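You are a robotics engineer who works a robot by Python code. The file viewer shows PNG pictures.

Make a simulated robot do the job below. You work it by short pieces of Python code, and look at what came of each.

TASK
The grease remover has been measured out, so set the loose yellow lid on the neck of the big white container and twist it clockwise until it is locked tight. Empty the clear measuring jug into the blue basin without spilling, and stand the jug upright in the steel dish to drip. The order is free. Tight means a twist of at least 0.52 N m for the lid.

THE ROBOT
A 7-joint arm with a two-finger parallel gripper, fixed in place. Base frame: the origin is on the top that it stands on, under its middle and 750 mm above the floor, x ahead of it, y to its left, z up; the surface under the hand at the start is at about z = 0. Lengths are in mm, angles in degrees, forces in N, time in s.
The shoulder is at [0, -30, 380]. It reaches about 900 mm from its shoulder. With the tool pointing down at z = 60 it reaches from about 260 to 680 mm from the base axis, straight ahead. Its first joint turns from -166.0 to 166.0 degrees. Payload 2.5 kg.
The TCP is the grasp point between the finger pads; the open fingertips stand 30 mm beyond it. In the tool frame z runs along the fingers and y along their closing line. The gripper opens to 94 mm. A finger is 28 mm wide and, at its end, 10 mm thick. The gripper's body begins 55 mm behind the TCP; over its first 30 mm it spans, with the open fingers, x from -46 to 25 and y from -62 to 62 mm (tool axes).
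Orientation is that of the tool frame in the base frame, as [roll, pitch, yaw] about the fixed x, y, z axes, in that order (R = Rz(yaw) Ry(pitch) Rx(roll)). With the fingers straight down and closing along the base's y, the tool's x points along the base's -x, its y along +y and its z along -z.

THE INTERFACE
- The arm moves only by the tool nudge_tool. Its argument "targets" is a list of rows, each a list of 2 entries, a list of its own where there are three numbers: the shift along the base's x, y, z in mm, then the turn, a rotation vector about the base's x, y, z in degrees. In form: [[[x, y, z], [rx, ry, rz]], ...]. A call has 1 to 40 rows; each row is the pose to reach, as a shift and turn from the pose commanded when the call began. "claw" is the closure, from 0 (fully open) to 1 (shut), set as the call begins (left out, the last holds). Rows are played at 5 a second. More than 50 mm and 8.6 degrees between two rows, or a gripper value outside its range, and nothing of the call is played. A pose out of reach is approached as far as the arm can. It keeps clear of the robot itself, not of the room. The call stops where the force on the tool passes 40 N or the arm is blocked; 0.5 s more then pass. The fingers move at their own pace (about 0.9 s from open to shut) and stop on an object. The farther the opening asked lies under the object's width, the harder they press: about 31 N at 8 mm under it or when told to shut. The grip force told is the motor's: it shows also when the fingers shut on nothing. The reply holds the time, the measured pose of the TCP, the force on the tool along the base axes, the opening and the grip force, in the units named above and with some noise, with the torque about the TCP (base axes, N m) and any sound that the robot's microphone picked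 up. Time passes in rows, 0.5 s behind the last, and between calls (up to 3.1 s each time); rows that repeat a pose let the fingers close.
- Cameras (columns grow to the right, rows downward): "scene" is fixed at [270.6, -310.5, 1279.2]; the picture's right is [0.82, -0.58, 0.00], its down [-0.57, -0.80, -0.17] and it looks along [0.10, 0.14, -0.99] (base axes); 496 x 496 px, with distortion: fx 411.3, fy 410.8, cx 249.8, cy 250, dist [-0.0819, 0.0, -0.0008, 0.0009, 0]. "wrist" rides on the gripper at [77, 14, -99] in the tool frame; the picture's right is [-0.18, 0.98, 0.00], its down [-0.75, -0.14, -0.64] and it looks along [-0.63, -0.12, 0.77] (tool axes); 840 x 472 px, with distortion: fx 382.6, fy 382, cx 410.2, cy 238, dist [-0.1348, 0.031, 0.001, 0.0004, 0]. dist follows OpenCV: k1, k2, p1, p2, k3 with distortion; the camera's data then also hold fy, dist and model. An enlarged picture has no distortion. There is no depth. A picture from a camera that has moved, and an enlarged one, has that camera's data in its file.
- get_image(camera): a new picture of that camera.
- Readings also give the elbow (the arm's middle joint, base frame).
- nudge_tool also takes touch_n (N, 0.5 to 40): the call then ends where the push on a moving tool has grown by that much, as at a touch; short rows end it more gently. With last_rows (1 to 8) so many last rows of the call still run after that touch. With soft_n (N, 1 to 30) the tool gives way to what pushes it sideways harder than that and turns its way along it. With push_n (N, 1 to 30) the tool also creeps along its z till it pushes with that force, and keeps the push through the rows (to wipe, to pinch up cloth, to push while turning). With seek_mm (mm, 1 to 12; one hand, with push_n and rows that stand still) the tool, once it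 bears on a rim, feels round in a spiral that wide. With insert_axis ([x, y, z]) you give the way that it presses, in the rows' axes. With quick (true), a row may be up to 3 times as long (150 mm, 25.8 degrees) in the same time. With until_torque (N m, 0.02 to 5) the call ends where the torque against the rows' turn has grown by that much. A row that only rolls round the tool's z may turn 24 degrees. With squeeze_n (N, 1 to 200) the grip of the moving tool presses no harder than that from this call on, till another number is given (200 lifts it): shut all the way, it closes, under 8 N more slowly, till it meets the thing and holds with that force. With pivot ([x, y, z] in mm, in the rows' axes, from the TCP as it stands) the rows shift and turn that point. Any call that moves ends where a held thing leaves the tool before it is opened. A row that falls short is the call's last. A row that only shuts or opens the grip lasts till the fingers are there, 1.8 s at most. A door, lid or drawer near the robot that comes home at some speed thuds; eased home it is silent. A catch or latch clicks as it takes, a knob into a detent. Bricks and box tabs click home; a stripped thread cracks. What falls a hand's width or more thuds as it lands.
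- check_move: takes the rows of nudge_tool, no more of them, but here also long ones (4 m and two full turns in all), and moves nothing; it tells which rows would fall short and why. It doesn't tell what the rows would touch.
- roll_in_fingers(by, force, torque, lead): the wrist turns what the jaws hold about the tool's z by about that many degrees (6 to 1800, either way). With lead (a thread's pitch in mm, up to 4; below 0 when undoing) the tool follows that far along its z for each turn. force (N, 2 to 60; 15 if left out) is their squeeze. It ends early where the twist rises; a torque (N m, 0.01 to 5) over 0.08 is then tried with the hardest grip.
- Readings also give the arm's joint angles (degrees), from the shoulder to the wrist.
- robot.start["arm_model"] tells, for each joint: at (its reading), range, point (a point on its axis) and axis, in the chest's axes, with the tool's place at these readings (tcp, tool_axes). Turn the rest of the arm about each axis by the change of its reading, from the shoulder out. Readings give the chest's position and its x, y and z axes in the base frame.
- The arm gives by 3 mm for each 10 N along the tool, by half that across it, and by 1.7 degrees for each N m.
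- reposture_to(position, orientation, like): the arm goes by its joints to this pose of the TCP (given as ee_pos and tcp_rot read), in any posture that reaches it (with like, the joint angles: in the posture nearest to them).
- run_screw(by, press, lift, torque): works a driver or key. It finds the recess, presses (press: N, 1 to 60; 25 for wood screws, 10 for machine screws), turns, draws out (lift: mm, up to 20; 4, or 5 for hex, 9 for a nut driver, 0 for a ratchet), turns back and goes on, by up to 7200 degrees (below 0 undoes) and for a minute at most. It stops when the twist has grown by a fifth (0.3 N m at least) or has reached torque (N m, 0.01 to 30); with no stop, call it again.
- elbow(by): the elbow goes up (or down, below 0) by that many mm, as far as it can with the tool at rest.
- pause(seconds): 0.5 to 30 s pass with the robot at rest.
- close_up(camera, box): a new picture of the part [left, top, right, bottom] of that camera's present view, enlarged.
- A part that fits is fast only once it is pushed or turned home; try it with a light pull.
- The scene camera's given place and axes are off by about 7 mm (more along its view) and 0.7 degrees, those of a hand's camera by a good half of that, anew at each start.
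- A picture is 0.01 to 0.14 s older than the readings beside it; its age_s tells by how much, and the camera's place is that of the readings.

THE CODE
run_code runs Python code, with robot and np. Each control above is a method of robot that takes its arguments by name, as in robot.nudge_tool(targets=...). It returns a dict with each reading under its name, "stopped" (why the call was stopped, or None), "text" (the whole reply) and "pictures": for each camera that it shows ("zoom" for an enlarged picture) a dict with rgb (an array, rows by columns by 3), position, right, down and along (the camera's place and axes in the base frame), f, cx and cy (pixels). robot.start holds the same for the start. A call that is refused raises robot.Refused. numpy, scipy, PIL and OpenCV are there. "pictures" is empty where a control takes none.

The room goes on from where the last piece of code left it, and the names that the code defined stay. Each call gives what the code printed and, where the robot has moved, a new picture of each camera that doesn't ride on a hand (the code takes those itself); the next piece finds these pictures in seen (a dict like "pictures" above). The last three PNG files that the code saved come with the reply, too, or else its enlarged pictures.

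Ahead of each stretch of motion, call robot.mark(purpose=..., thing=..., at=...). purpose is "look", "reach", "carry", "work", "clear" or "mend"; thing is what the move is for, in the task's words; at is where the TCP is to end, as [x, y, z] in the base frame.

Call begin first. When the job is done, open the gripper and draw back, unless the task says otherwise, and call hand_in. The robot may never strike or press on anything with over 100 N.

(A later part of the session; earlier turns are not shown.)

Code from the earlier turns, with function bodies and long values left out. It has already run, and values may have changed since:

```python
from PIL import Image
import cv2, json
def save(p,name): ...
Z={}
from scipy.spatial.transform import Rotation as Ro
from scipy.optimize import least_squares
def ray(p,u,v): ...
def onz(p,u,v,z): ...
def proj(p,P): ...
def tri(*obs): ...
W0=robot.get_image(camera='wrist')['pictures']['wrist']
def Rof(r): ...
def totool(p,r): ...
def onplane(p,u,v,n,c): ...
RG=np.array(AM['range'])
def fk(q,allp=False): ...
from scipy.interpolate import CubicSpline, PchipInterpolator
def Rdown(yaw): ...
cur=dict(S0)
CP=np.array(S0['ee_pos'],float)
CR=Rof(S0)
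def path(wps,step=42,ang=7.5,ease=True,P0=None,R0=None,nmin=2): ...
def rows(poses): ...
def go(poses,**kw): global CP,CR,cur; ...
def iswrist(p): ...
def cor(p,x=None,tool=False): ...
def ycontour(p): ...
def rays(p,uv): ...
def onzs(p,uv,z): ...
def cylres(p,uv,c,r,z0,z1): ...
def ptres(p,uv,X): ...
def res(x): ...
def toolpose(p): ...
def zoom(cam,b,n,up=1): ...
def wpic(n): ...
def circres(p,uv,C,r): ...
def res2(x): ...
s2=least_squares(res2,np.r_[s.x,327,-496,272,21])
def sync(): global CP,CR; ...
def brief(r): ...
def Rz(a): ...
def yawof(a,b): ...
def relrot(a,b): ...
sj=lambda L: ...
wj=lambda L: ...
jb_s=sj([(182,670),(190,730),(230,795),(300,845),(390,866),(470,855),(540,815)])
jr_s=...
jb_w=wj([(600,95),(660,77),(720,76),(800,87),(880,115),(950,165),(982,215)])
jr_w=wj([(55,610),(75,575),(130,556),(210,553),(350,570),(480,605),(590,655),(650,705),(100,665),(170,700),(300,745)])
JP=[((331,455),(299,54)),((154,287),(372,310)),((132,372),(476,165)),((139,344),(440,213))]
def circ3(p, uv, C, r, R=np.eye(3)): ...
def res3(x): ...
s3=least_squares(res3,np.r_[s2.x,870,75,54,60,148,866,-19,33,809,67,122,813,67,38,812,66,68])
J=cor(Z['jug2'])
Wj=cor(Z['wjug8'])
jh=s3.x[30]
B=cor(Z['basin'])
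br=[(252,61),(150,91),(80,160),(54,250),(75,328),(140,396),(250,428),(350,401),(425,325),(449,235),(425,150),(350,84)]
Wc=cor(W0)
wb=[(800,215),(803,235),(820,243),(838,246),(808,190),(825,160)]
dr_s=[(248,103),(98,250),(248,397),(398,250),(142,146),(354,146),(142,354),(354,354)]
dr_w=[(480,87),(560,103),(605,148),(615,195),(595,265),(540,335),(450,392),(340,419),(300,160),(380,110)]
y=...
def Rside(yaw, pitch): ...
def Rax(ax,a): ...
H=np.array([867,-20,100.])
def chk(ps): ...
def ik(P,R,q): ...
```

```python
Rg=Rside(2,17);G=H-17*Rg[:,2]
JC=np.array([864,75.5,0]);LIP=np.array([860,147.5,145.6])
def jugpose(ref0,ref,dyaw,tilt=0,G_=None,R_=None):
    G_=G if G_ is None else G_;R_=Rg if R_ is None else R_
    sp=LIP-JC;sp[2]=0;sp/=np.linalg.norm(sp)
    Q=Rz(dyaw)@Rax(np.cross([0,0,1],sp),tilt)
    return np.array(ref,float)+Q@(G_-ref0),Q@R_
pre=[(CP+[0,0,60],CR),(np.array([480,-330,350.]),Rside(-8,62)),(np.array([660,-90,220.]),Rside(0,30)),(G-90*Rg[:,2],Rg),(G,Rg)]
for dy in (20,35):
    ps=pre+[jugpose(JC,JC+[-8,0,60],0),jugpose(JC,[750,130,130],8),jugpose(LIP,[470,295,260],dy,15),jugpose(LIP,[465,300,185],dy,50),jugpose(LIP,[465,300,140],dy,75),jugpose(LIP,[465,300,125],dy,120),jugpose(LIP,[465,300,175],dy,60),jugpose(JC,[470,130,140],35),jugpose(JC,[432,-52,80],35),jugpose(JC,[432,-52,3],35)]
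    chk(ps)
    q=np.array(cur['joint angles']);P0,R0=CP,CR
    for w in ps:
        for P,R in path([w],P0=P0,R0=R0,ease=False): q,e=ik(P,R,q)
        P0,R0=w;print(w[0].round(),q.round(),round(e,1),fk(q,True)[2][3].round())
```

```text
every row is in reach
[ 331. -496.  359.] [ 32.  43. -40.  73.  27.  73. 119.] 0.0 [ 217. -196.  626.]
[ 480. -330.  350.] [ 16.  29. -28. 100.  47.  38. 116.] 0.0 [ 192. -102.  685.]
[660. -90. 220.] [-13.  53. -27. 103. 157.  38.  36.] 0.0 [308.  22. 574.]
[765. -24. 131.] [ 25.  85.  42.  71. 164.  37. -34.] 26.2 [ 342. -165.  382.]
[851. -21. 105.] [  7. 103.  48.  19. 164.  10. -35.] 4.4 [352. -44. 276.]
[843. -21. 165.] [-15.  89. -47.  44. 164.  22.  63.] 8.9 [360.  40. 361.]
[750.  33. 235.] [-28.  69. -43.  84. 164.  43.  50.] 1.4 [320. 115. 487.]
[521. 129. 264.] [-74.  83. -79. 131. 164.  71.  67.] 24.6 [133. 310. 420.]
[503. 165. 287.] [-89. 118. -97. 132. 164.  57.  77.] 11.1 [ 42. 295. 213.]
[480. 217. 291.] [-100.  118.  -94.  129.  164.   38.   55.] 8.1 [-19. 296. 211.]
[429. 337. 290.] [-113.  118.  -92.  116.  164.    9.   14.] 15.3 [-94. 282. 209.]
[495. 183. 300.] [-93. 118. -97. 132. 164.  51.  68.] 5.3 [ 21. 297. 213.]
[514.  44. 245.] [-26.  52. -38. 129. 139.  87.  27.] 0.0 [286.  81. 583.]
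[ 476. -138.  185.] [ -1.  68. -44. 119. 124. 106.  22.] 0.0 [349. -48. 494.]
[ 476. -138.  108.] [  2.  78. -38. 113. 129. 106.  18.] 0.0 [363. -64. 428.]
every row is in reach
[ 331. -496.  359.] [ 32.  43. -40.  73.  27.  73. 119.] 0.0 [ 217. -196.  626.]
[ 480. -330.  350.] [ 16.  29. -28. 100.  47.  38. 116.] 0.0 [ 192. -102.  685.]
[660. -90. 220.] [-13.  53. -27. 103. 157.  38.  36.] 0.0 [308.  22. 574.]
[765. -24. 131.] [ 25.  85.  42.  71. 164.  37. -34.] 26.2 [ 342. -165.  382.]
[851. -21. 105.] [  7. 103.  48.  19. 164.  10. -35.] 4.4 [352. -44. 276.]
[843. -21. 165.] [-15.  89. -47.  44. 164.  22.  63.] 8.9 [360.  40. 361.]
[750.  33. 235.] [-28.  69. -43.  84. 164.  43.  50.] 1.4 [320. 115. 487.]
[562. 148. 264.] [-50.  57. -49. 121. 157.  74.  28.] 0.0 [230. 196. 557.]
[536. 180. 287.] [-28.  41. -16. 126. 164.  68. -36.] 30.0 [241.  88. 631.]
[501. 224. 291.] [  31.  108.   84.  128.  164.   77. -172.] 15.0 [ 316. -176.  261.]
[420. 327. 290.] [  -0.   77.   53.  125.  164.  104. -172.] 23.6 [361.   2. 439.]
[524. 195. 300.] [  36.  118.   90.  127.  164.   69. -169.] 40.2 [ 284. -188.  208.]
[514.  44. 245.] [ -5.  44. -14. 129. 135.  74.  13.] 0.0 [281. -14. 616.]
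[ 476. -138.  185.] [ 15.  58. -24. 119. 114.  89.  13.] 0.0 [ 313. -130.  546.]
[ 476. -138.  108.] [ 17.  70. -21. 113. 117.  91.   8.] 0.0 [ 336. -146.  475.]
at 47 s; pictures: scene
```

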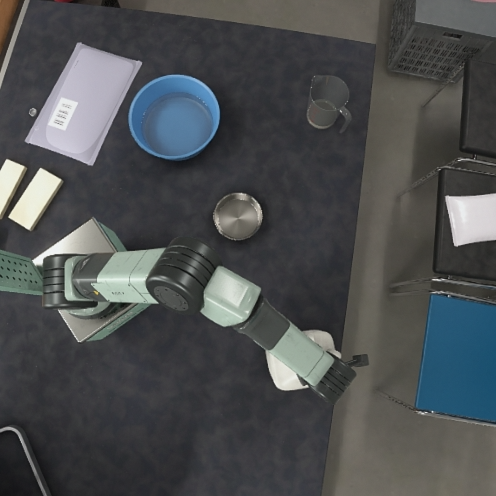

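```python
Rg=Rside(2,17)@Rz(180);G=H-17*Rg[:,2]
PG=G-85*Rg[:,2]
qg,e=ik(PG,Rg,[0,65,0,70,0,-35,0]);print(PG,qg,e)
qa,_=ik(CP+[0,0,50],CR,cur['joint angles'])
for t in np.linspace(0,1,11):
    P,R,pts,_=fk(qa+(qg-qa)*t,True);print(round(t,1),(P+30*R[:,2]).round(),'cam',(P+R@[100,16,-110]).round(),'wrist',pts[5].round())
q=qg;P0,R0=PG,Rg
dy=25
for w in [(G,Rg),jugpose(JC,JC+[-8,0,60],0),jugpose(JC,[750,130,130],8),jugpose(LIP,[470,295,260],dy,15),jugpose(LIP,[465,300,185],dy,50),jugpose(LIP,[465,300,140],dy,75),jugpose(LIP,[465,300,125],dy,120),jugpose(LIP,[465,300,175],dy,60),jugpose(JC,[470,130,140],30),jugpose(JC,[432,-52,80],25),jugpose(JC,[432,-52,3],25)]:
    for P,R in path([w],P0=P0,R0=R0,ease=False): q,e=ik(P,R,q)
    P0,R0=w;pts=fk(q,True)[2];print(w[0].round(),q.round(),round(e,1),pts[3].round(),pts[5].round())
```

```text
[769.52 -23.4  129.82] [  0.46  74.96   0.73  71.38  -3.08 -39.34   1.05] 0.001158664229436144
0.0 [ 331. -497.  319.] cam [ 426. -531.  459.] wrist [ 331. -495.  554.]
0.1 [ 385. -501.  282.] cam [ 485. -483.  423.] wrist [ 382. -469.  515.]
0.2 [ 445. -495.  250.] cam [ 531. -427.  383.] wrist [ 429. -436.  477.]
0.3 [ 507. -477.  220.] cam [ 565. -367.  340.] wrist [ 470. -397.  438.]
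0.4 [ 570. -445.  193.] cam [ 587. -308.  296.] wrist [ 505. -352.  399.]
0.5 [ 631. -401.  170.] cam [ 601. -251.  251.] wrist [ 534. -304.  361.]
0.6 [ 687. -342.  151.] cam [ 609. -199.  207.] wrist [ 556. -252.  324.]
0.7 [ 734. -273.  136.] cam [ 615. -151.  165.] wrist [ 571. -198.  288.]
0.8 [ 769. -194.  126.] cam [ 621. -105.  127.] wrist [ 579. -142.  253.]
0.9 [ 791. -109.  121.] cam [628. -59.  93.] wrist [579. -86. 221.]
1.0 [798. -22. 121.] cam [635. -12.  66.] wrist [574. -30. 190.]
[851. -21. 105.] [  0.  96.   2.  26.  -7. -15.   4.] 0.0 [360. -30. 304.] [655. -27. 165.]
[843. -21. 165.] [  0.  82.   1.  46.  -5. -21.   3.] 0.0 [367. -31. 393.] [647. -27. 225.]
[750.  33. 235.] [ -0.  60.   4.  84. -10. -36.   3.] 0.0 [335. -26. 532.] [557.  -1. 295.]
[535. 135. 264.] [-12.  41.   3. 128.  -9. -63. -16.] 0.0 [261.  27. 632.] [353.  59. 321.]
[514. 169. 287.] [-30.  40.  -6. 131.  11. -70. -49.] 0.0 [230.  99. 636.] [318. 119. 322.]
[488. 218. 291.] [-44.  44.  -9. 130.  26. -78. -73.] 0.0 [206. 159. 618.] [287. 178. 303.]
[426. 334. 290.] [ -66.   53.  -14.  120.   44.  -87. -116.] 0.0 [138. 254. 568.] [229. 285. 257.]
[505. 186. 300.] [-35.  40.  -7. 131.  17. -72. -59.] 0.0 [216. 117. 639.] [307. 141. 326.]
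[507.  40. 245.] [  5.  43.  -1. 132. -39. -69.   4.] 0.0 [274. -53. 624.] [340. -64. 305.]
[ 461. -145.  185.] [ 24.  54. -13. 127. -60. -82.   5.] 0.0 [ 287. -167.  564.] [ 286. -234.  245.]
[ 461. -145.  108.] [ 25.  67. -11. 120. -57. -85.  -0.] 0.0 [ 315. -185.  489.] [ 286. -234.  168.]
at 47 s; pictures: none, as the robot has not moved
```

```python
robot.mark(purpose='clear',thing='yellow lid',at=[350,-482,378])
r=go([(CP,CR)],claw=0.33)
r=go(path([(CP+[0,0,35],CR),([350,-482,378],CR)],step=35,ease=1.5))
wpic('w12');zoom('wrist',[300,30,560,230],'wlid12')
robot.mark(purpose='reach',thing='clear measuring jug',at=G.round(1).tolist())
PG=G-85*Rg[:,2]+[0,0,5]
r13=robot.reposture_to(position=PG.tolist(),orientation=Ro.from_matrix(Rg).as_euler('xyz',degrees=True).tolist(),like=qg.tolist());cur=r13;print(r13['text']);sync()
wpic('w13')
```

```text
1 rows; clock: 47.9
ee_pos: [330.8, -496.4, 298.6]
tcp_rot: [179.8, 0.0, -11.2]
force: [0.2, 0.3, 0.0]
mean force: [-0.08, -0.27, -0.06]
moment: [-0.01, 0.02, 0.03]
opening: 62.9
grasp_force: 0.1
joint angles: [32.6, 46.9, -38.3, 77.7, 29.7, 65.3, 116.9]
elbow: [229.8, -203.7, 607.9]
joints allow a turn about the tool's z of: [70.0, -340.0]
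chest position: [-0.5, -0.2, 379.5]
chest axes: [[1.0, 0.0, 0.0], [0.0, 1.0, 0.0], [0.0, 0.0, 1.0]]
4 rows; clock: 49.1
ee_pos: [351.8, -481.7, 379.9]
tcp_rot: [179.7, 0.0, -11.1]
force: [0.6, 0.0, -0.2]
moment: [0.0, 0.01, -0.01]
opening: 62.9
grasp_force: 0.0
joint angles: [29.9, 42.6, -40.5, 70.7, 26.7, 75.7, 122.2]
elbow: [218.0, -187.3, 629.3]
joints allow a turn about the tool's z of: [60.0, -330.0]
chest position: [-0.5, -0.2, 379.5]
chest axes: [[1.0, 0.0, 0.0], [0.0, 1.0, 0.0], [0.0, 0.0, 1.0]]
clock: 52.2
ee_pos: [769.8, -23.5, 135.3]
tcp_rot: [-179.9, 72.8, -178.1]
force: [-0.5, 0.3, 0.4]
moment: [0.03, -0.01, 0.02]
opening: 62.9
grasp_force: 0.0
joint angles: [0.4, 74.2, 0.8, 71.9, -2.6, -38.8, 0.7]
elbow: [360.7, -33.9, 443.1]
chest position: [-0.5, -0.2, 379.5]
chest axes: [[1.0, 0.0, 0.0], [0.0, 1.0, 0.0], [0.0, 0.0, 1.0]]
at 52 s; pictures: scene, w12.png, wlid12.png, w13.png
```

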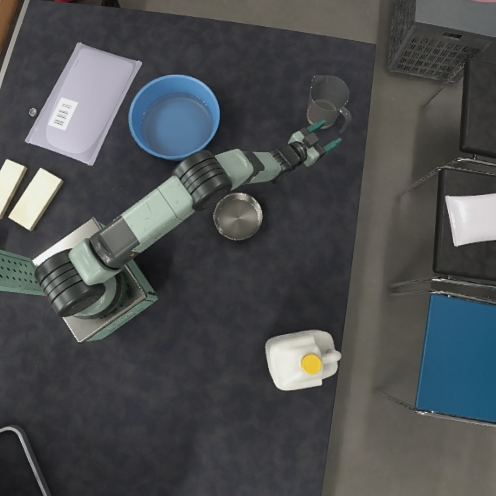

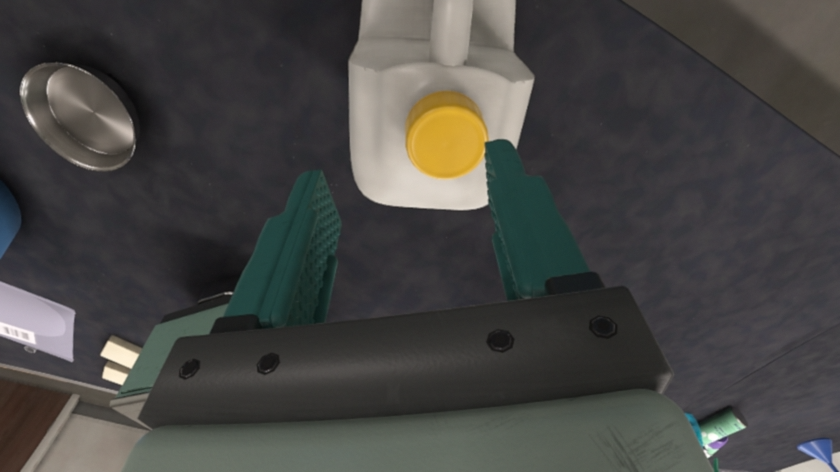

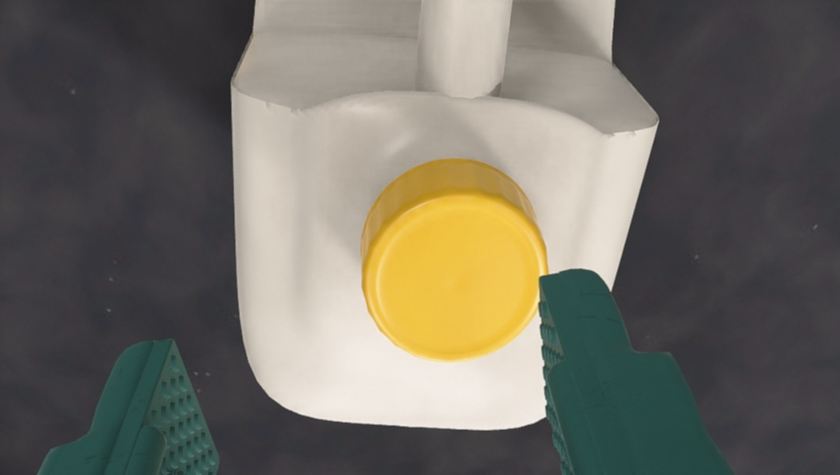

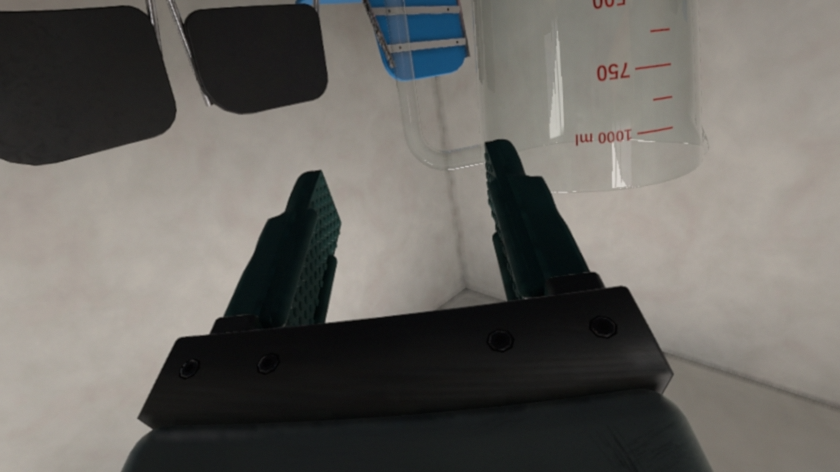

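```python
zoom('wrist',[350,0,560,190],'wh13')
zoom('wrist',[470,0,730,210],'wj13')
zoom('scene',[288,88,362,162],'sj13',2)
```

```text
at 52 s; pictures: wh13.png, wj13.png, sj13.png
```

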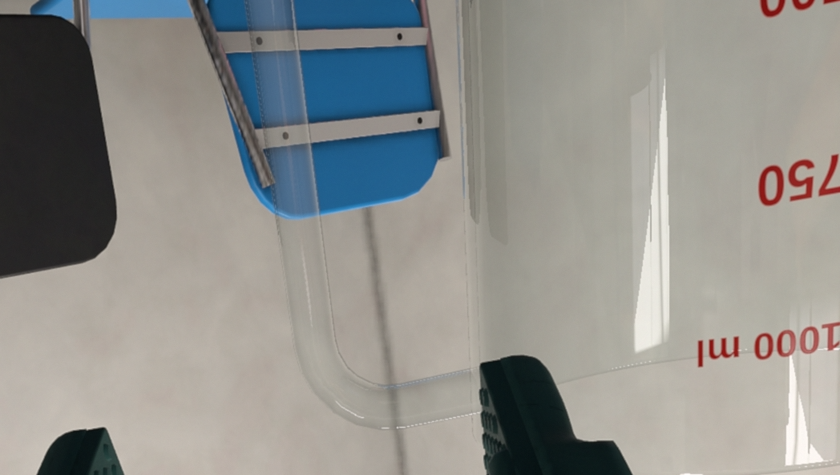

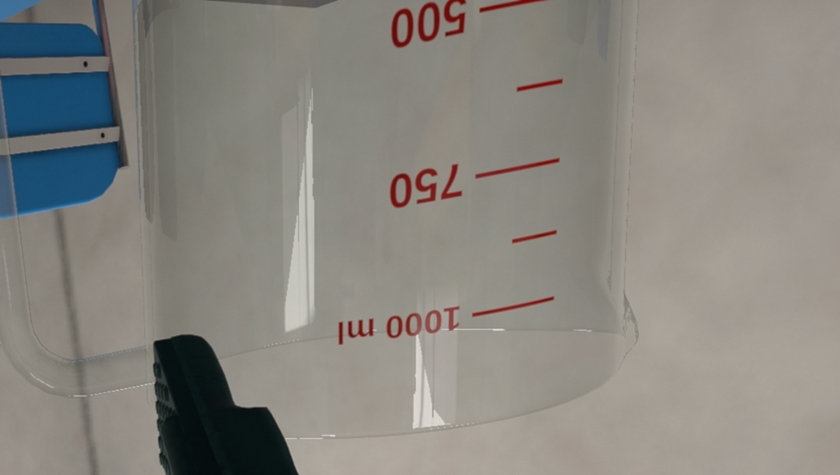

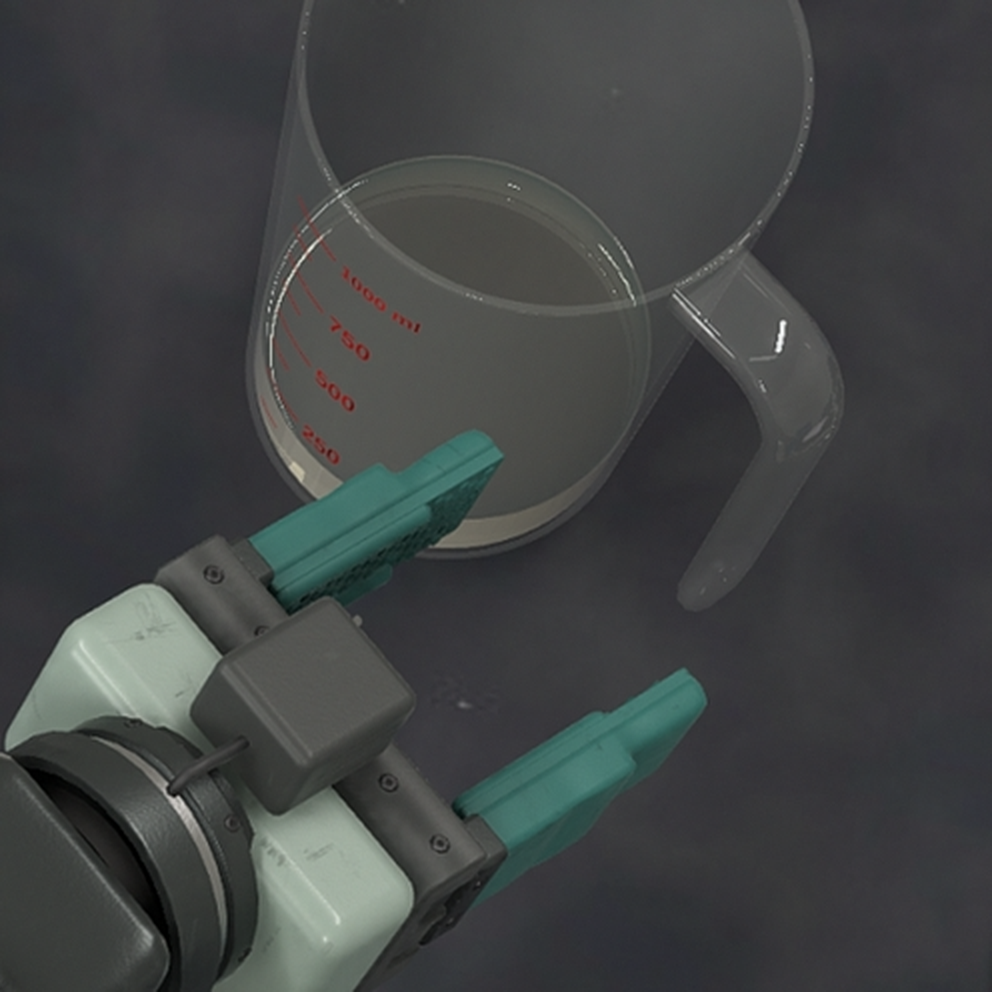

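```python
P13=np.array(r13['ee_pos']);R13=Rof(r13)
def res4(x):
    o=[res3(x[:43])];fw,fy,fz=x[16:19];S=cor(Z['sj13'],x);W=cor(Z['wj13'],x);c=x[26:28];rb,rr,h=x[28:31]
    o+=[ptres(S,sj((503,455)),P13+R13@[-fw,31.45+fy,fz])/.7,ptres(S,sj((684,668)),P13+R13@[-fw,-31.45-fy,fz])/.7]
    o+=[ptres(W,(424,322),x[34:37])/.8,ptres(W,(429,24),x[40:43])/.8]
    o+=[circ3(W,[(300,438),(400,434),(500,417),(570,394),(250,350),(350,335),(480,329)],np.r_[c,h],rr)/1.5]
    return np.concatenate(o)
s4=least_squares(res4,s3.x);print(s4.x,s4.cost);CAL=s4.x[:12]
J=cor(Z['jug2']);jc=s4.x[26:28];jh=s4.x[30];Wh=cor(Z['wh13'])
print('spout',onz(J,146,50,jh),'tip',s4.x[31:34])
for uv in [(247,0),(293,0),(276,220),(320,220),(293,335),(336,335),(390,429),(390,387),(470,413),(470,371),(458,0),(465,220),(470,400)]:
    print(uv,onplane(Wh,*uv,[1,0,0],jc[0]+3))
for uv in [(640,583),(722,537),(705,665),(790,610)]: print(uv,onz(J,*sj(uv),135))
for uv in [(738,745),(815,750),(690,830),(760,820),(660,880),(715,885)]: print(uv,onplane(J,*sj(uv),[0,1,0],-20))
```

```text
[   0.19    0.13    0.13    4.2     2.81   -3.62   -0.95    0.01   -0.65    2.99   -1.45   -1.19  437.61 -410.7    23.84   17.97   13.63    0.9
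   30.03  432.65  -50.17    3.86  329.12 -497.32  269.49   21.14  866.05   75.7    50.69   60.06  144.85  865.38  -18.05   33.09  808.05   67.24
  121.64  812.43   66.64   38.87  810.59   67.27   67.86] 16.238069075439356
spout [861.31 148.02 144.85] tip [865.38 -18.05  33.09]
(247, 0) [869.05 -21.69  40.89]
(293, 0) [869.05 -11.88  42.69]
(276, 220) [869.05 -23.86  85.16]
(320, 220) [869.05 -13.64  86.99]
(293, 335) [869.05 -24.71 111.68]
(336, 335) [869.05 -14.23 113.52]
(390, 429) [869.05  -4.39 139.  ]
(390, 387) [869.05  -2.89 128.41]
(470, 413) [869.05  16.23 138.39]
(470, 371) [869.05  17.34 127.91]
(458, 0) [869.05  23.12  49.13]
(465, 220) [869.05  19.88  92.98]
(470, 400) [869.05  16.58 135.1 ]
(640, 583) [858.72  19.43 135.  ]
(722, 537) [879.53  17.49 135.  ]
(705, 665) [858.47  -3.48 135.  ]
(790, 610) [881.02  -4.21 135.  ]
(738, 745) [856.84 -20.   127.31]
(815, 750) [891.95 -20.    84.11]
(690, 830) [854.94 -20.    89.63]
(760, 820) [884.04 -20.    59.57]
(660, 880) [852.98 -20.    67.35]
(715, 885) [879.26 -20.    32.47]
at 52 s; pictures: none, as the robot has not moved
```

```python
H=np.array([869,-19.6,96.]);Rg=Rside(2.3,18)@Rz(180);G=H-18.5*Rg[:,2];print(G,np.linalg.norm(G-[-.5,-30.2,379.5]))
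ps=path([(G-45*Rg[:,2],Rg),(G,Rg)],step=15,ease=3.5)
chk(ps)
robot.mark(purpose='reach',thing='clear measuring jug',at=G.round(1).tolist())
r14=go(ps,claw=0.66)
wpic('w14');zoom('wrist',[300,60,560,300],'wh14');zoom('scene',[288,72,362,146],'sj14',2)
```

```text
[851.42 -20.31 101.72] 896.1185419427908
every row is in reach
9 rows; clock: 54.4
ee_pos: [850.8, -20.1, 100.1]
tcp_rot: [179.0, 72.2, -178.7]
force: [-0.6, 0.2, 0.5]
moment: [-0.03, 0.01, 0.03]
opening: 31.9
grasp_force: 0.1
joint angles: [0.6, 97.8, 3.8, 22.3, -10.1, -12.4, 5.5]
elbow: [357.7, -31.3, 294.3]
joints allow a turn about the tool's z of: [330.0, -310.0]
chest position: [-0.5, -0.2, 379.5]
chest axes: [[1.0, 0.0, 0.0], [0.0, 1.0, 0.0], [0.0, 0.0, 1.0]]
at 54 s; pictures: scene, w14.png, wh14.png, sj14.png
```

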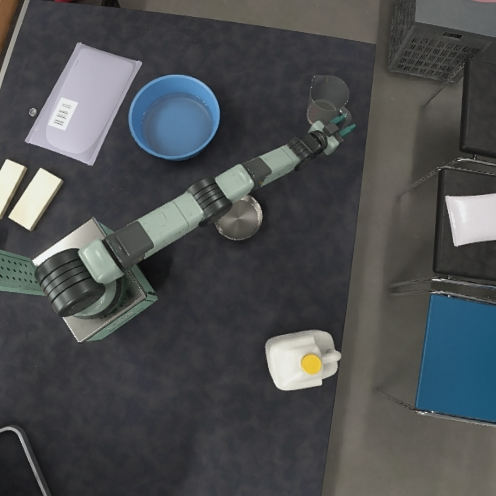

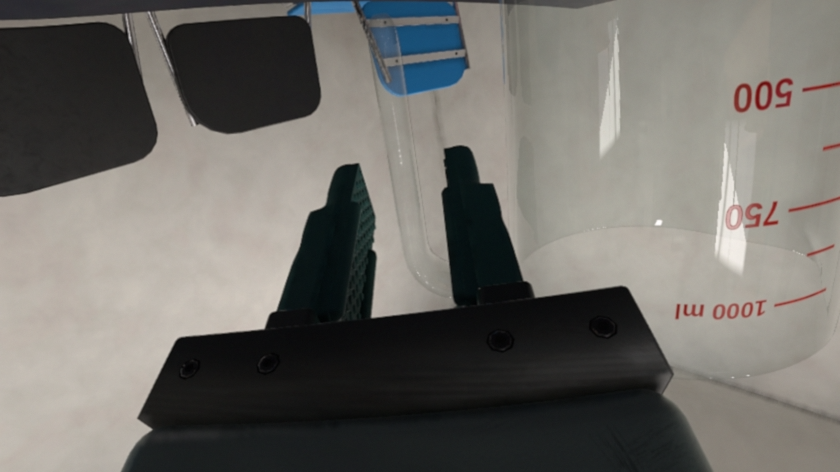

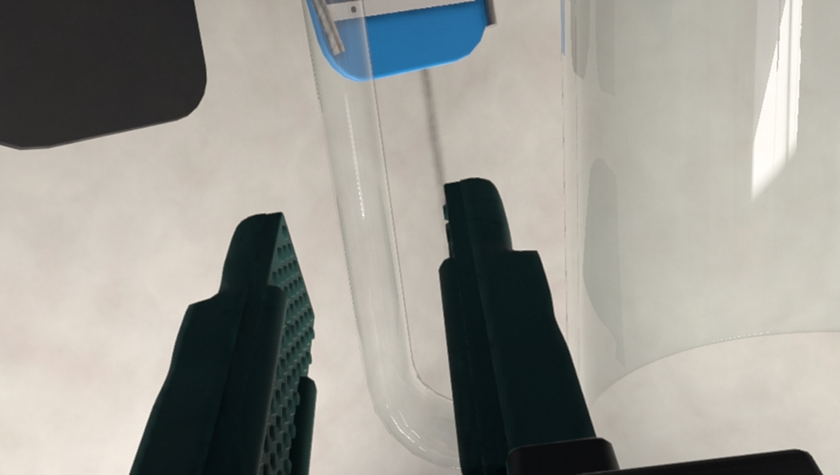

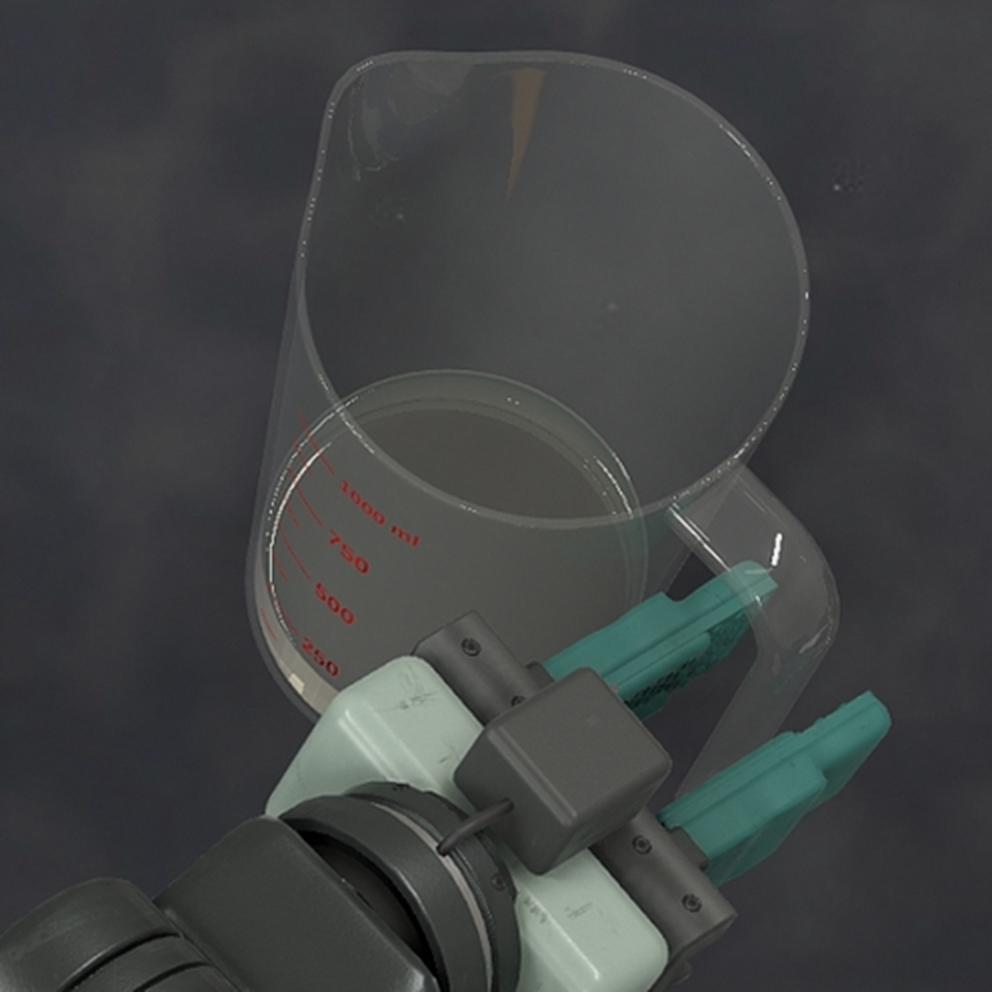

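```python
r15=go([(CP,CR)],claw=1.0)
wpic('w15');zoom('scene',[288,72,362,146],'sj15',2)
```

```text
1 rows; clock: 55.2
ee_pos: [853.2, -18.8, 102.9]
tcp_rot: [177.5, 72.1, 179.8]
force: [-0.9, -0.3, 2.8]
mean force: [-0.26, -0.11, 0.94]
moment: [0.51, -0.01, -0.02]
opening: 9.6
grasp_force: 31.0
joint angles: [0.6, 97.4, 4.2, 22.8, -10.6, -12.4, 6.0]
elbow: [358.0, -29.3, 295.6]
joints allow a turn about the tool's z of: [330.0, -310.0]
chest position: [-0.5, -0.2, 379.5]
chest axes: [[1.0, 0.0, 0.0001], [0.0, 1.0, 0.0], [-0.0001, 0.0, 1.0]]
at 55 s; pictures: scene, w15.png, sj15.png
```

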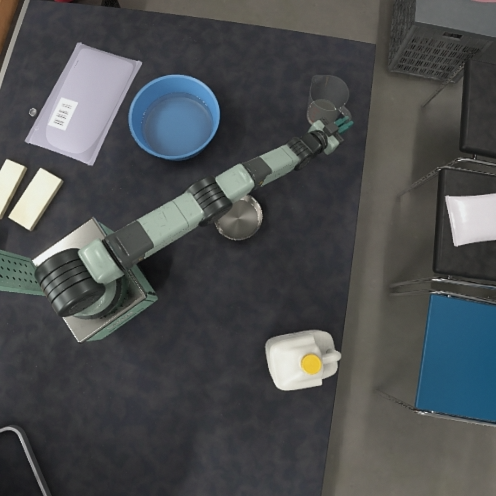

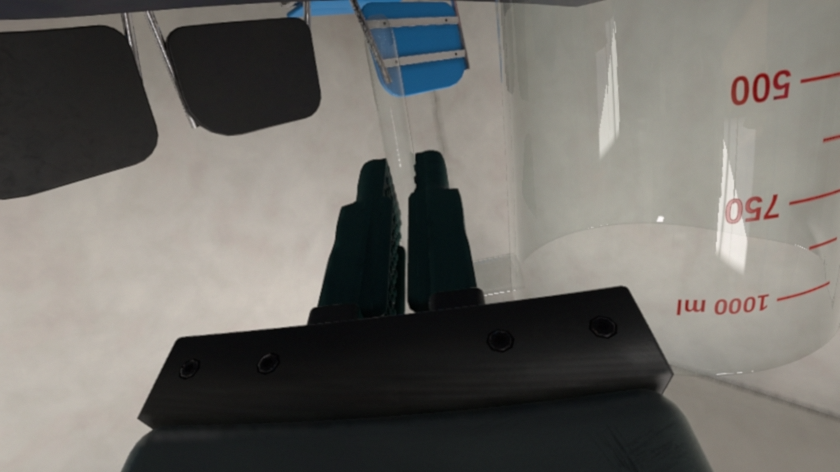

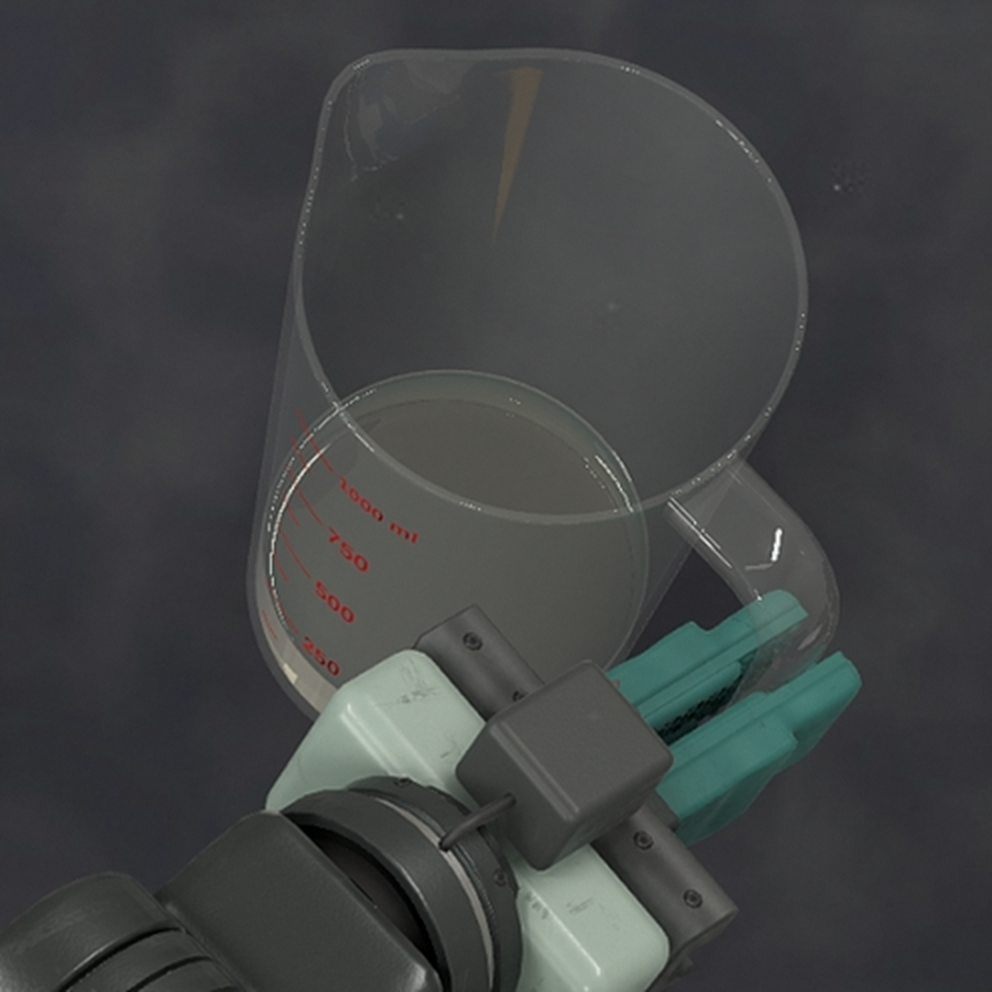

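```python
JC=np.array([866,75.7,0]);LIP=np.array([861.5,148,144.8])
G=CP.copy();Rg=CR.copy()
robot.mark(purpose='carry',thing='clear measuring jug',at=[514,169,287])
r16=go(path([jugpose(JC,JC+[-4,0,25],0,-1),jugpose(JC,JC+[-35,6,70],1,-2)],step=18))
wpic('w16');zoom('scene',[268,62,362,156],'sj16',2)
```

```text
7 rows; clock: 57.1
ee_pos: [817.0, -17.6, 167.3]
tcp_rot: [173.6, 72.0, 177.5]
force: [-0.7, 0.8, -2.6]
moment: [-0.22, 0.03, 0.02]
opening: 9.5
grasp_force: 31.2
joint angles: [2.0, 76.4, 3.7, 57.9, -8.4, -26.4, 4.6]
elbow: [364.7, -40.9, 430.3]
joints allow a turn about the tool's z of: [300.0, -300.0]
chest position: [-0.5, -0.2, 379.5]
chest axes: [[1.0, 0.0, -0.0001], [0.0, 1.0, 0.0], [0.0001, 0.0, 1.0]]
at 57 s; pictures: scene, w16.png, sj16.png
```

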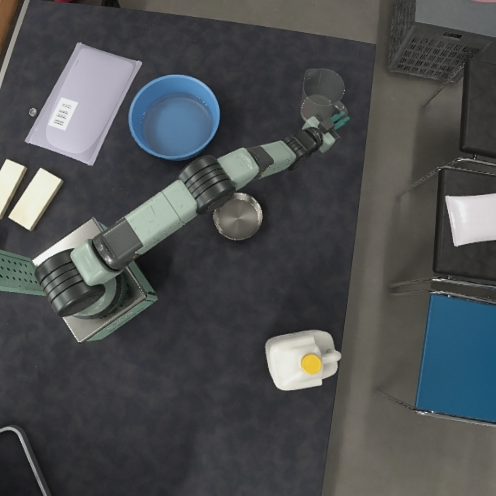

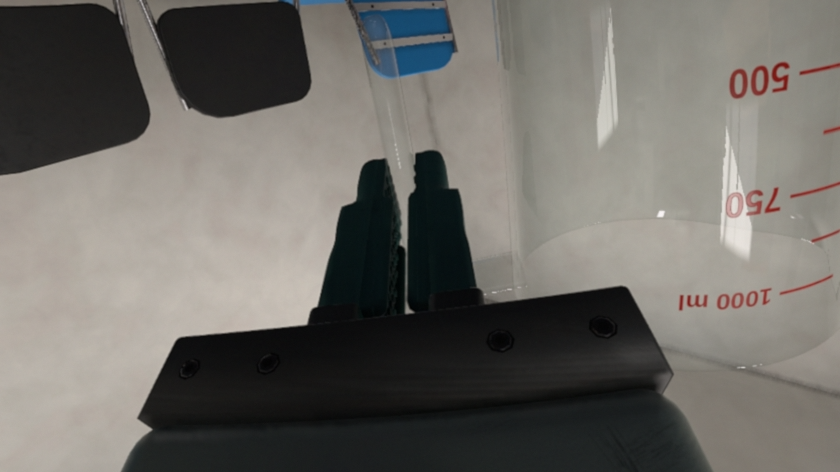

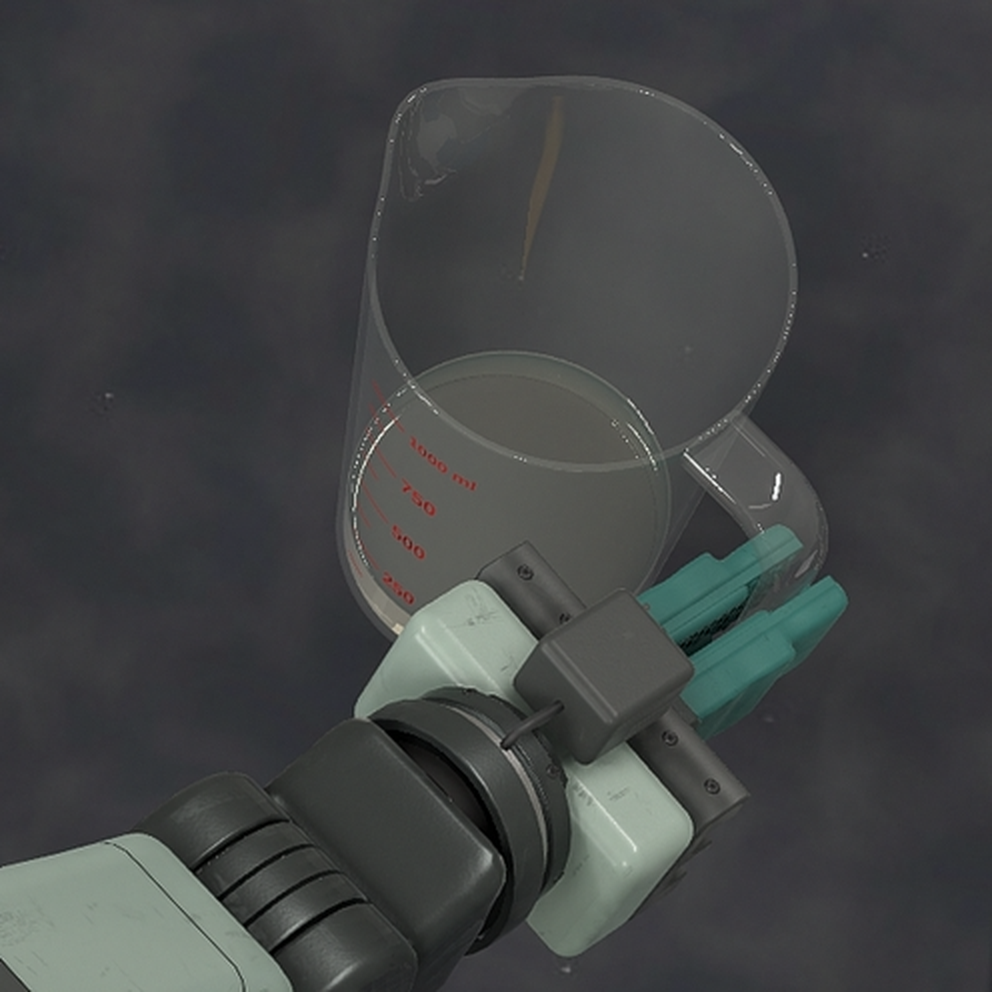

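```python
B=cor(Z['basin']);Wc=cor(W0)
y=least_squares(lambda y:np.r_[circ3(B,br,y[:3],y[3]),0.3*circ3(Wc,wb,y[:3],y[3])],[440,300,110,130]).x;print('basin',y);BC=y[:3]
t=np.linspace(0,2*np.pi,36,endpoint=False)
JPTS=np.vstack([JC+np.c_[(51+9*z/145)*np.cos(t),(51+9*z/145)*np.sin(t),0*t+z] for z in np.linspace(0,145,8)]+[LIP])
JT=np.vstack([(JPTS-G)@Rg,[105,16,-110]])
def clear(ps):
    m=[]
    for P,R in ps:
        X=P+JT@R.T;rr=np.linalg.norm(X[:,:2]-BC[:2],axis=1);m.append(np.hypot(rr-138,np.maximum(0,X[:,2]-BC[2])).min())
    return np.round(m)
dy=25;L=[464,296]
ps=path([jugpose(JC,[730,125,125],8,0),jugpose(LIP,[560,265,265],19,12),jugpose(LIP,[480,292,220],24,33),jugpose(LIP,L+[180],dy,52)],step=30,ang=5,ease=3.5)
print(clear(ps));chk(ps)
robot.mark(purpose='carry',thing='clear measuring jug',at=ps[-1][0].round(1).tolist())
r17=go(ps)
wpic('w17');p=zoom('scene',[112,50,252,190],'sj17',2);print(proj(cor(p),L+[180])*2,proj(cor(p),L+[25])*2)
```

```text
basin [452.67 317.64  89.67 142.59]
[250. 237. 216. 190. 163. 137. 111.  87.  64.  47.  37.  30.  26.  23.  20.  18.  18.  19.  21.  23.]
every row is in reach
20 rows; clock: 61.4
ee_pos: [511.0, 165.3, 285.6]
tcp_rot: [-102.7, 36.6, -83.9]
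force: [1.6, 0.8, -3.6]
moment: [-0.09, 0.04, 0.02]
opening: 9.5
grasp_force: 31.2
joint angles: [-31.0, 40.3, -6.8, 131.6, 11.8, -70.9, -50.1]
elbow: [228.5, 101.5, 635.8]
joints allow a turn about the tool's z of: [340.0, -230.0]
chest position: [-0.5, -0.2, 379.5]
chest axes: [[1.0, 0.0, 0.0], [0.0, 1.0, 0.0], [0.0, 0.0, 1.0]]
[[464.88 394.75]] [[520.07 561.5 ]]
at 61 s; pictures: scene, w17.png, sj17.png
```

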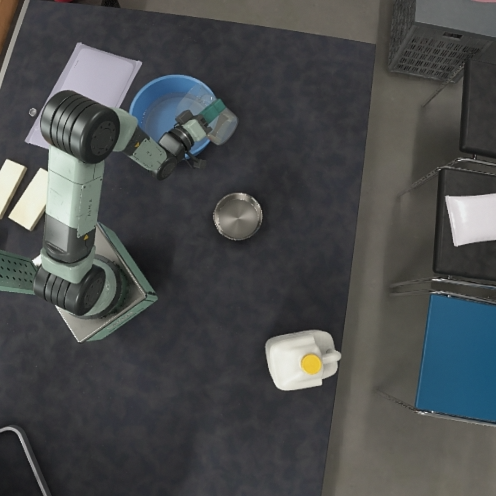

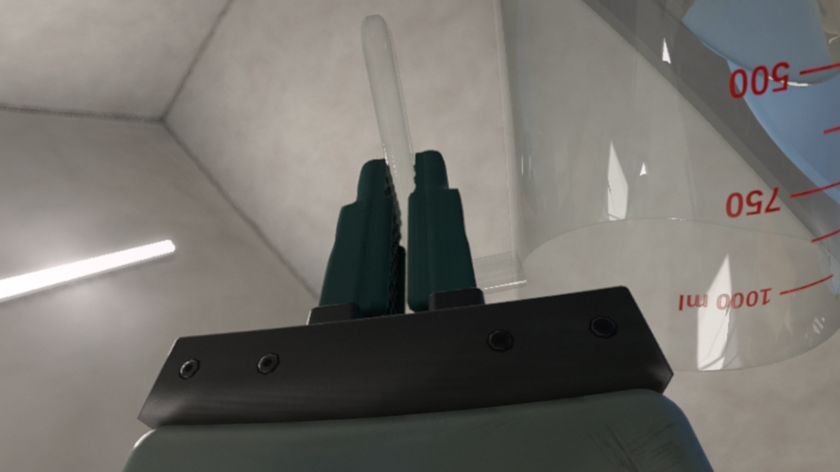

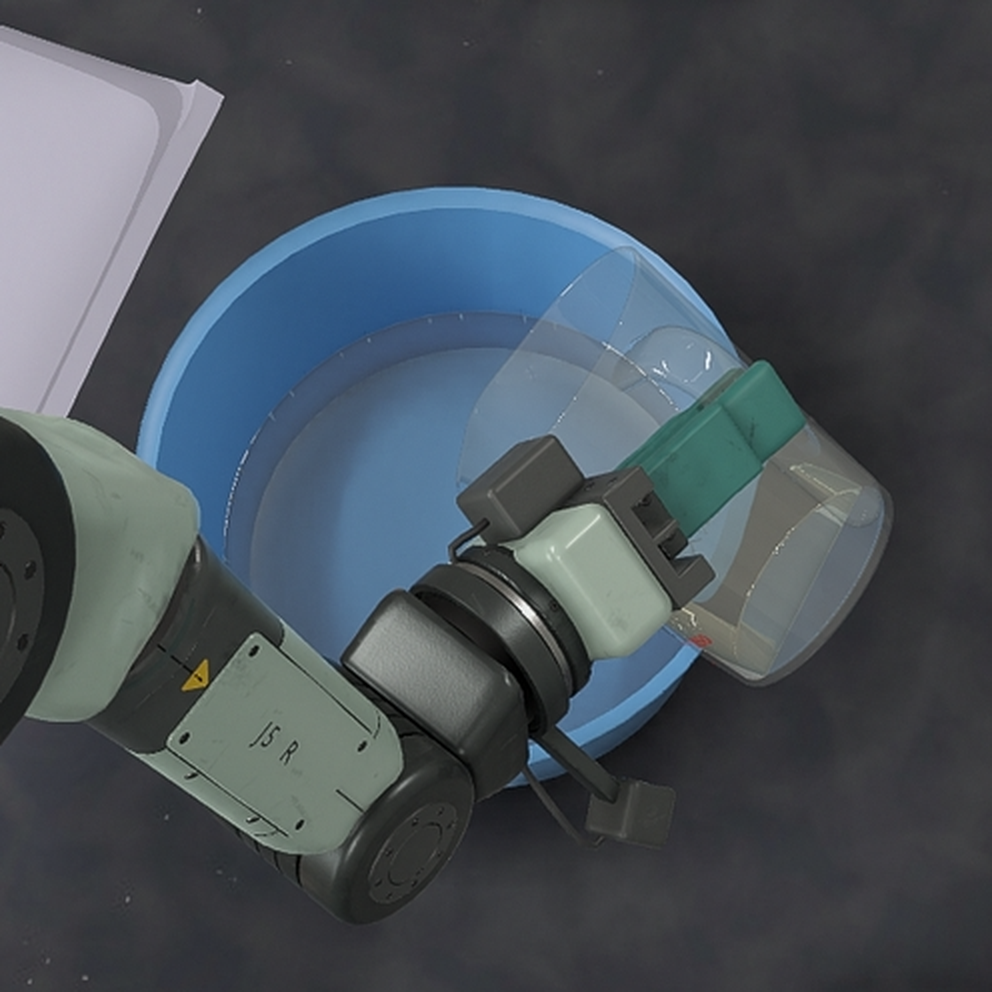

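```python
tl=52+np.cumsum([2,3,3,3]+[1.7]*19+[2.5,3,3.5,3.5,3.5,3,2,1.2])
zl=PchipInterpolator([52,65,75,90,120],[180,157,138,115,108])
ps=[jugpose(LIP,L+[float(zl(a))],dy,a) for a in tl];print(tl[-1],clear(ps));chk(ps)
robot.mark(purpose='work',thing='clear measuring jug',at=ps[-1][0].round(1).tolist())
r18=go(ps)
r=robot.pause(seconds=2);print(r['text']);cur=r
wpic('w18');p=zoom('scene',[102,40,252,190],'sj18',2)
```

```text
117.50000000000001 [25. 29. 32. 33. 34. 35. 35. 36. 36. 37. 38. 38. 39. 39. 40. 41. 41. 42. 44. 46. 48. 51. 53. 57. 61. 67. 72. 78. 82. 85. 87.]
every row is in reach
31 rows; clock: 68.0
ee_pos: [426.7, 320.8, 274.4]
tcp_rot: [-80.0, -25.8, -81.4]
force: [1.0, -0.3, -3.3]
moment: [0.1, 0.08, 0.0]
opening: 9.4
grasp_force: 31.0
joint angles: [-65.6, 55.7, -14.3, 121.0, 45.2, -87.8, -110.7]
elbow: [138.7, 256.2, 554.2]
joints allow a turn about the tool's z of: [360.0, -100.0]
chest position: [-0.5, -0.2, 379.5]
chest axes: [[1.0, 0.0, 0.0], [0.0, 1.0, 0.0], [0.0, 0.0, 1.0]]
clock: 70.0
ee_pos: [427.1, 320.9, 274.8]
tcp_rot: [-80.0, -25.8, -81.4]
force: [-0.1, -1.2, -1.3]
mean force: [0.0, 0.15, -1.66]
moment: [0.09, 0.09, 0.02]
opening: 9.4
grasp_force: 31.3
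joint angles: [-65.6, 55.6, -14.3, 121.0, 45.2, -87.7, -110.7]
elbow: [140.1, 260.3, 558.4]
chest position: [-0.5, -0.2, 379.5]
chest axes: [[1.0, 0.0, 0.0], [0.0, 1.0, 0.0], [0.0, 0.0, 1.0]]
at 70 s; pictures: scene, w18.png, sj18.png
```

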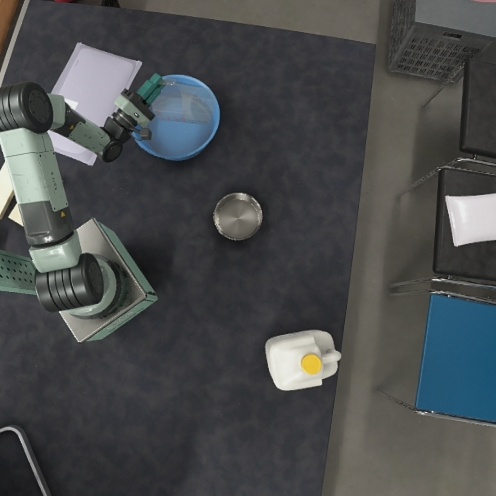

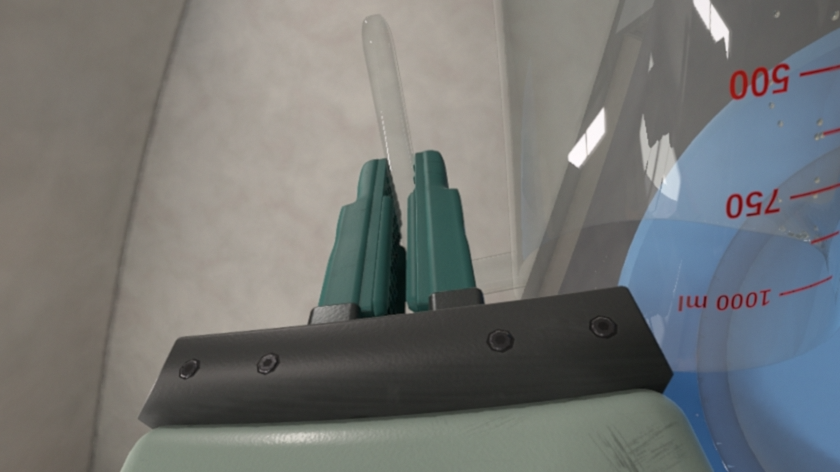

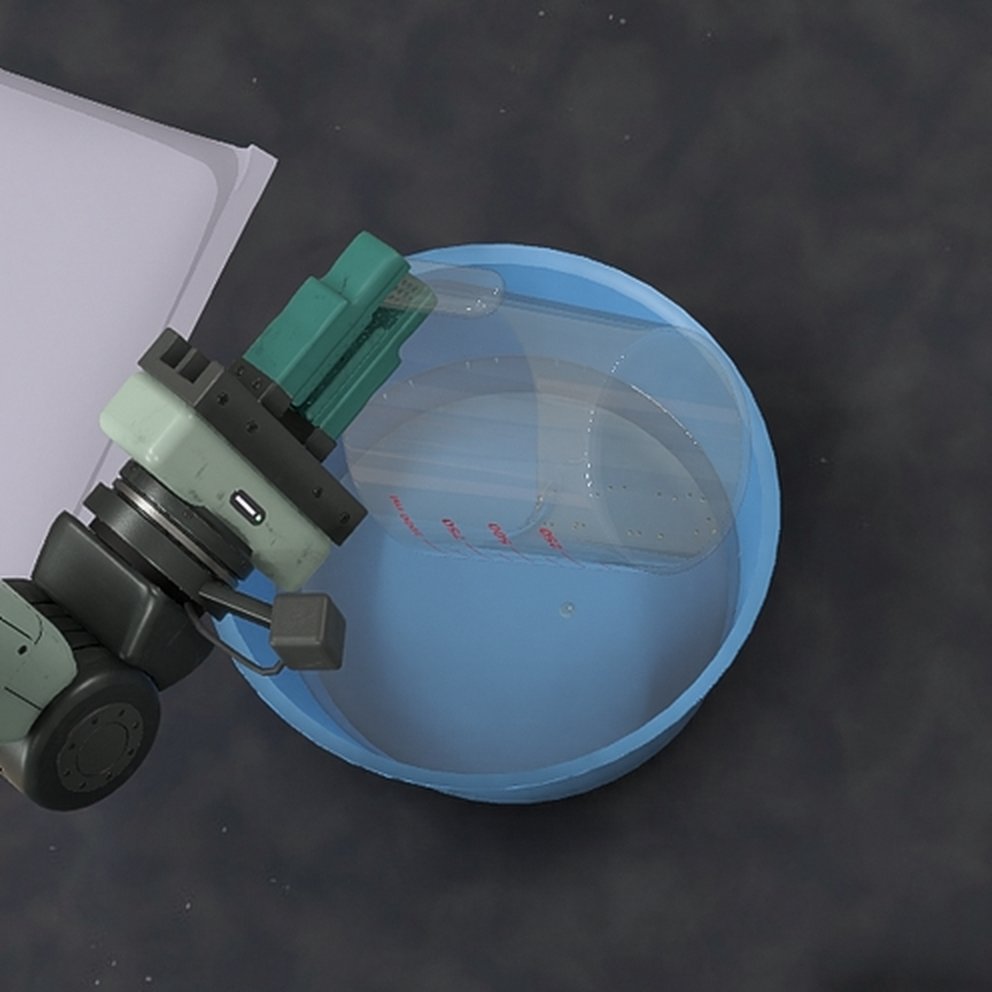

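```python
r=robot.pause(seconds=2);cur=r;print(r['mean force'] if 'mean force' in r else r['text'])
p=zoom('scene',[130,70,225,165],'sj19',2);wpic('w19')
# pose of jug in hand: track the scale's marks from before the grip
def red(p):
    im=np.asarray(p['rgb']).astype(float);return np.clip((im[...,0]-im[...,1]-15)*3,0,255).astype(np.uint8)
def oncone(p,u,v):
    o,d=ray(p,u,v);tt=np.arange(30,300,.05);X=o+np.outer(tt,d);i=np.argmax(np.linalg.norm(X[:,:2]-JC[:2],axis=1)<51+9*X[:,2]/145);return X[i]
p0=np.array([[764,96],[752,215],[745,307],[688,310],[815,207],[800,299],[820,87]],np.float32)
p1,_,_=cv2.calcOpticalFlowPyrLK(red(Z['w14']),red(Z['w19']),p0[:,None],(p0+np.float32([0,-11]))[:,None].copy(),winSize=(41,31),maxLevel=2,flags=cv2.OPTFLOW_USE_INITIAL_FLOW);p1=p1[:,0];print(p1-p0)
X=np.array([oncone(cor(Z['w14']),*a) for a in p0]);R14=Rof(r14);P14=np.array(r14['ee_pos']);Xt=(X-P14)@R14;Ht=(H-P14)@R14
ct=cor(Z['w19'],None,True)
f=lambda y:np.r_[(proj(ct,Ht+y[3:]+(Xt-Ht)@Ro.from_rotvec(y[:3],degrees=True).as_matrix().T)-p1).ravel(),y[3:]/.7,y[:3]/3]
y=least_squares(f,np.zeros(6));print(y.x,y.cost);dR=Ro.from_rotvec(y.x[:3],degrees=True).as_matrix()
JR=dR@R14.T;JB=Ht+y.x[3:]+dR@((JC-P14)@R14-Ht);print('base in tool',JB,'axis',JR[:,2])
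print('dish', onz(cor(Z['dish']),248,263,3),onz(cor(Z['wdish']),367,232,3),onz(cor(Z['w12']),92,110,3))
print(least_squares(lambda y:np.r_[circ3(cor(Z['dish']),dr_s,y[:3],y[3]),circ3(cor(Z['wdish']),dr_w,y[:3],y[3])],[435,-49,35,75]).x)
```

```text
[-0.14, 0.36, -1.5]
[[ -3.68 -13.69]
 [  0.7  -11.43]
 [  4.12  -9.77]
 [  3.04  -8.13]
 [ -3.63 -11.79]
 [ -0.03  -9.51]
 [ -3.05 -15.49]]
[ 0.99 -1.02 -0.19  1.25 -0.7  -0.33] 15.402336548548412
base in tool [90.99 93.05 51.73] axis [-0.95  0.01 -0.32]
dish [432.05 -50.1    3.  ] [435.34 -48.95   3.  ] [436.83 -42.8    3.  ]
[432.18 -51.52  37.75  75.38]
at 72 s; pictures: scene, sj19.png, w19.png
```

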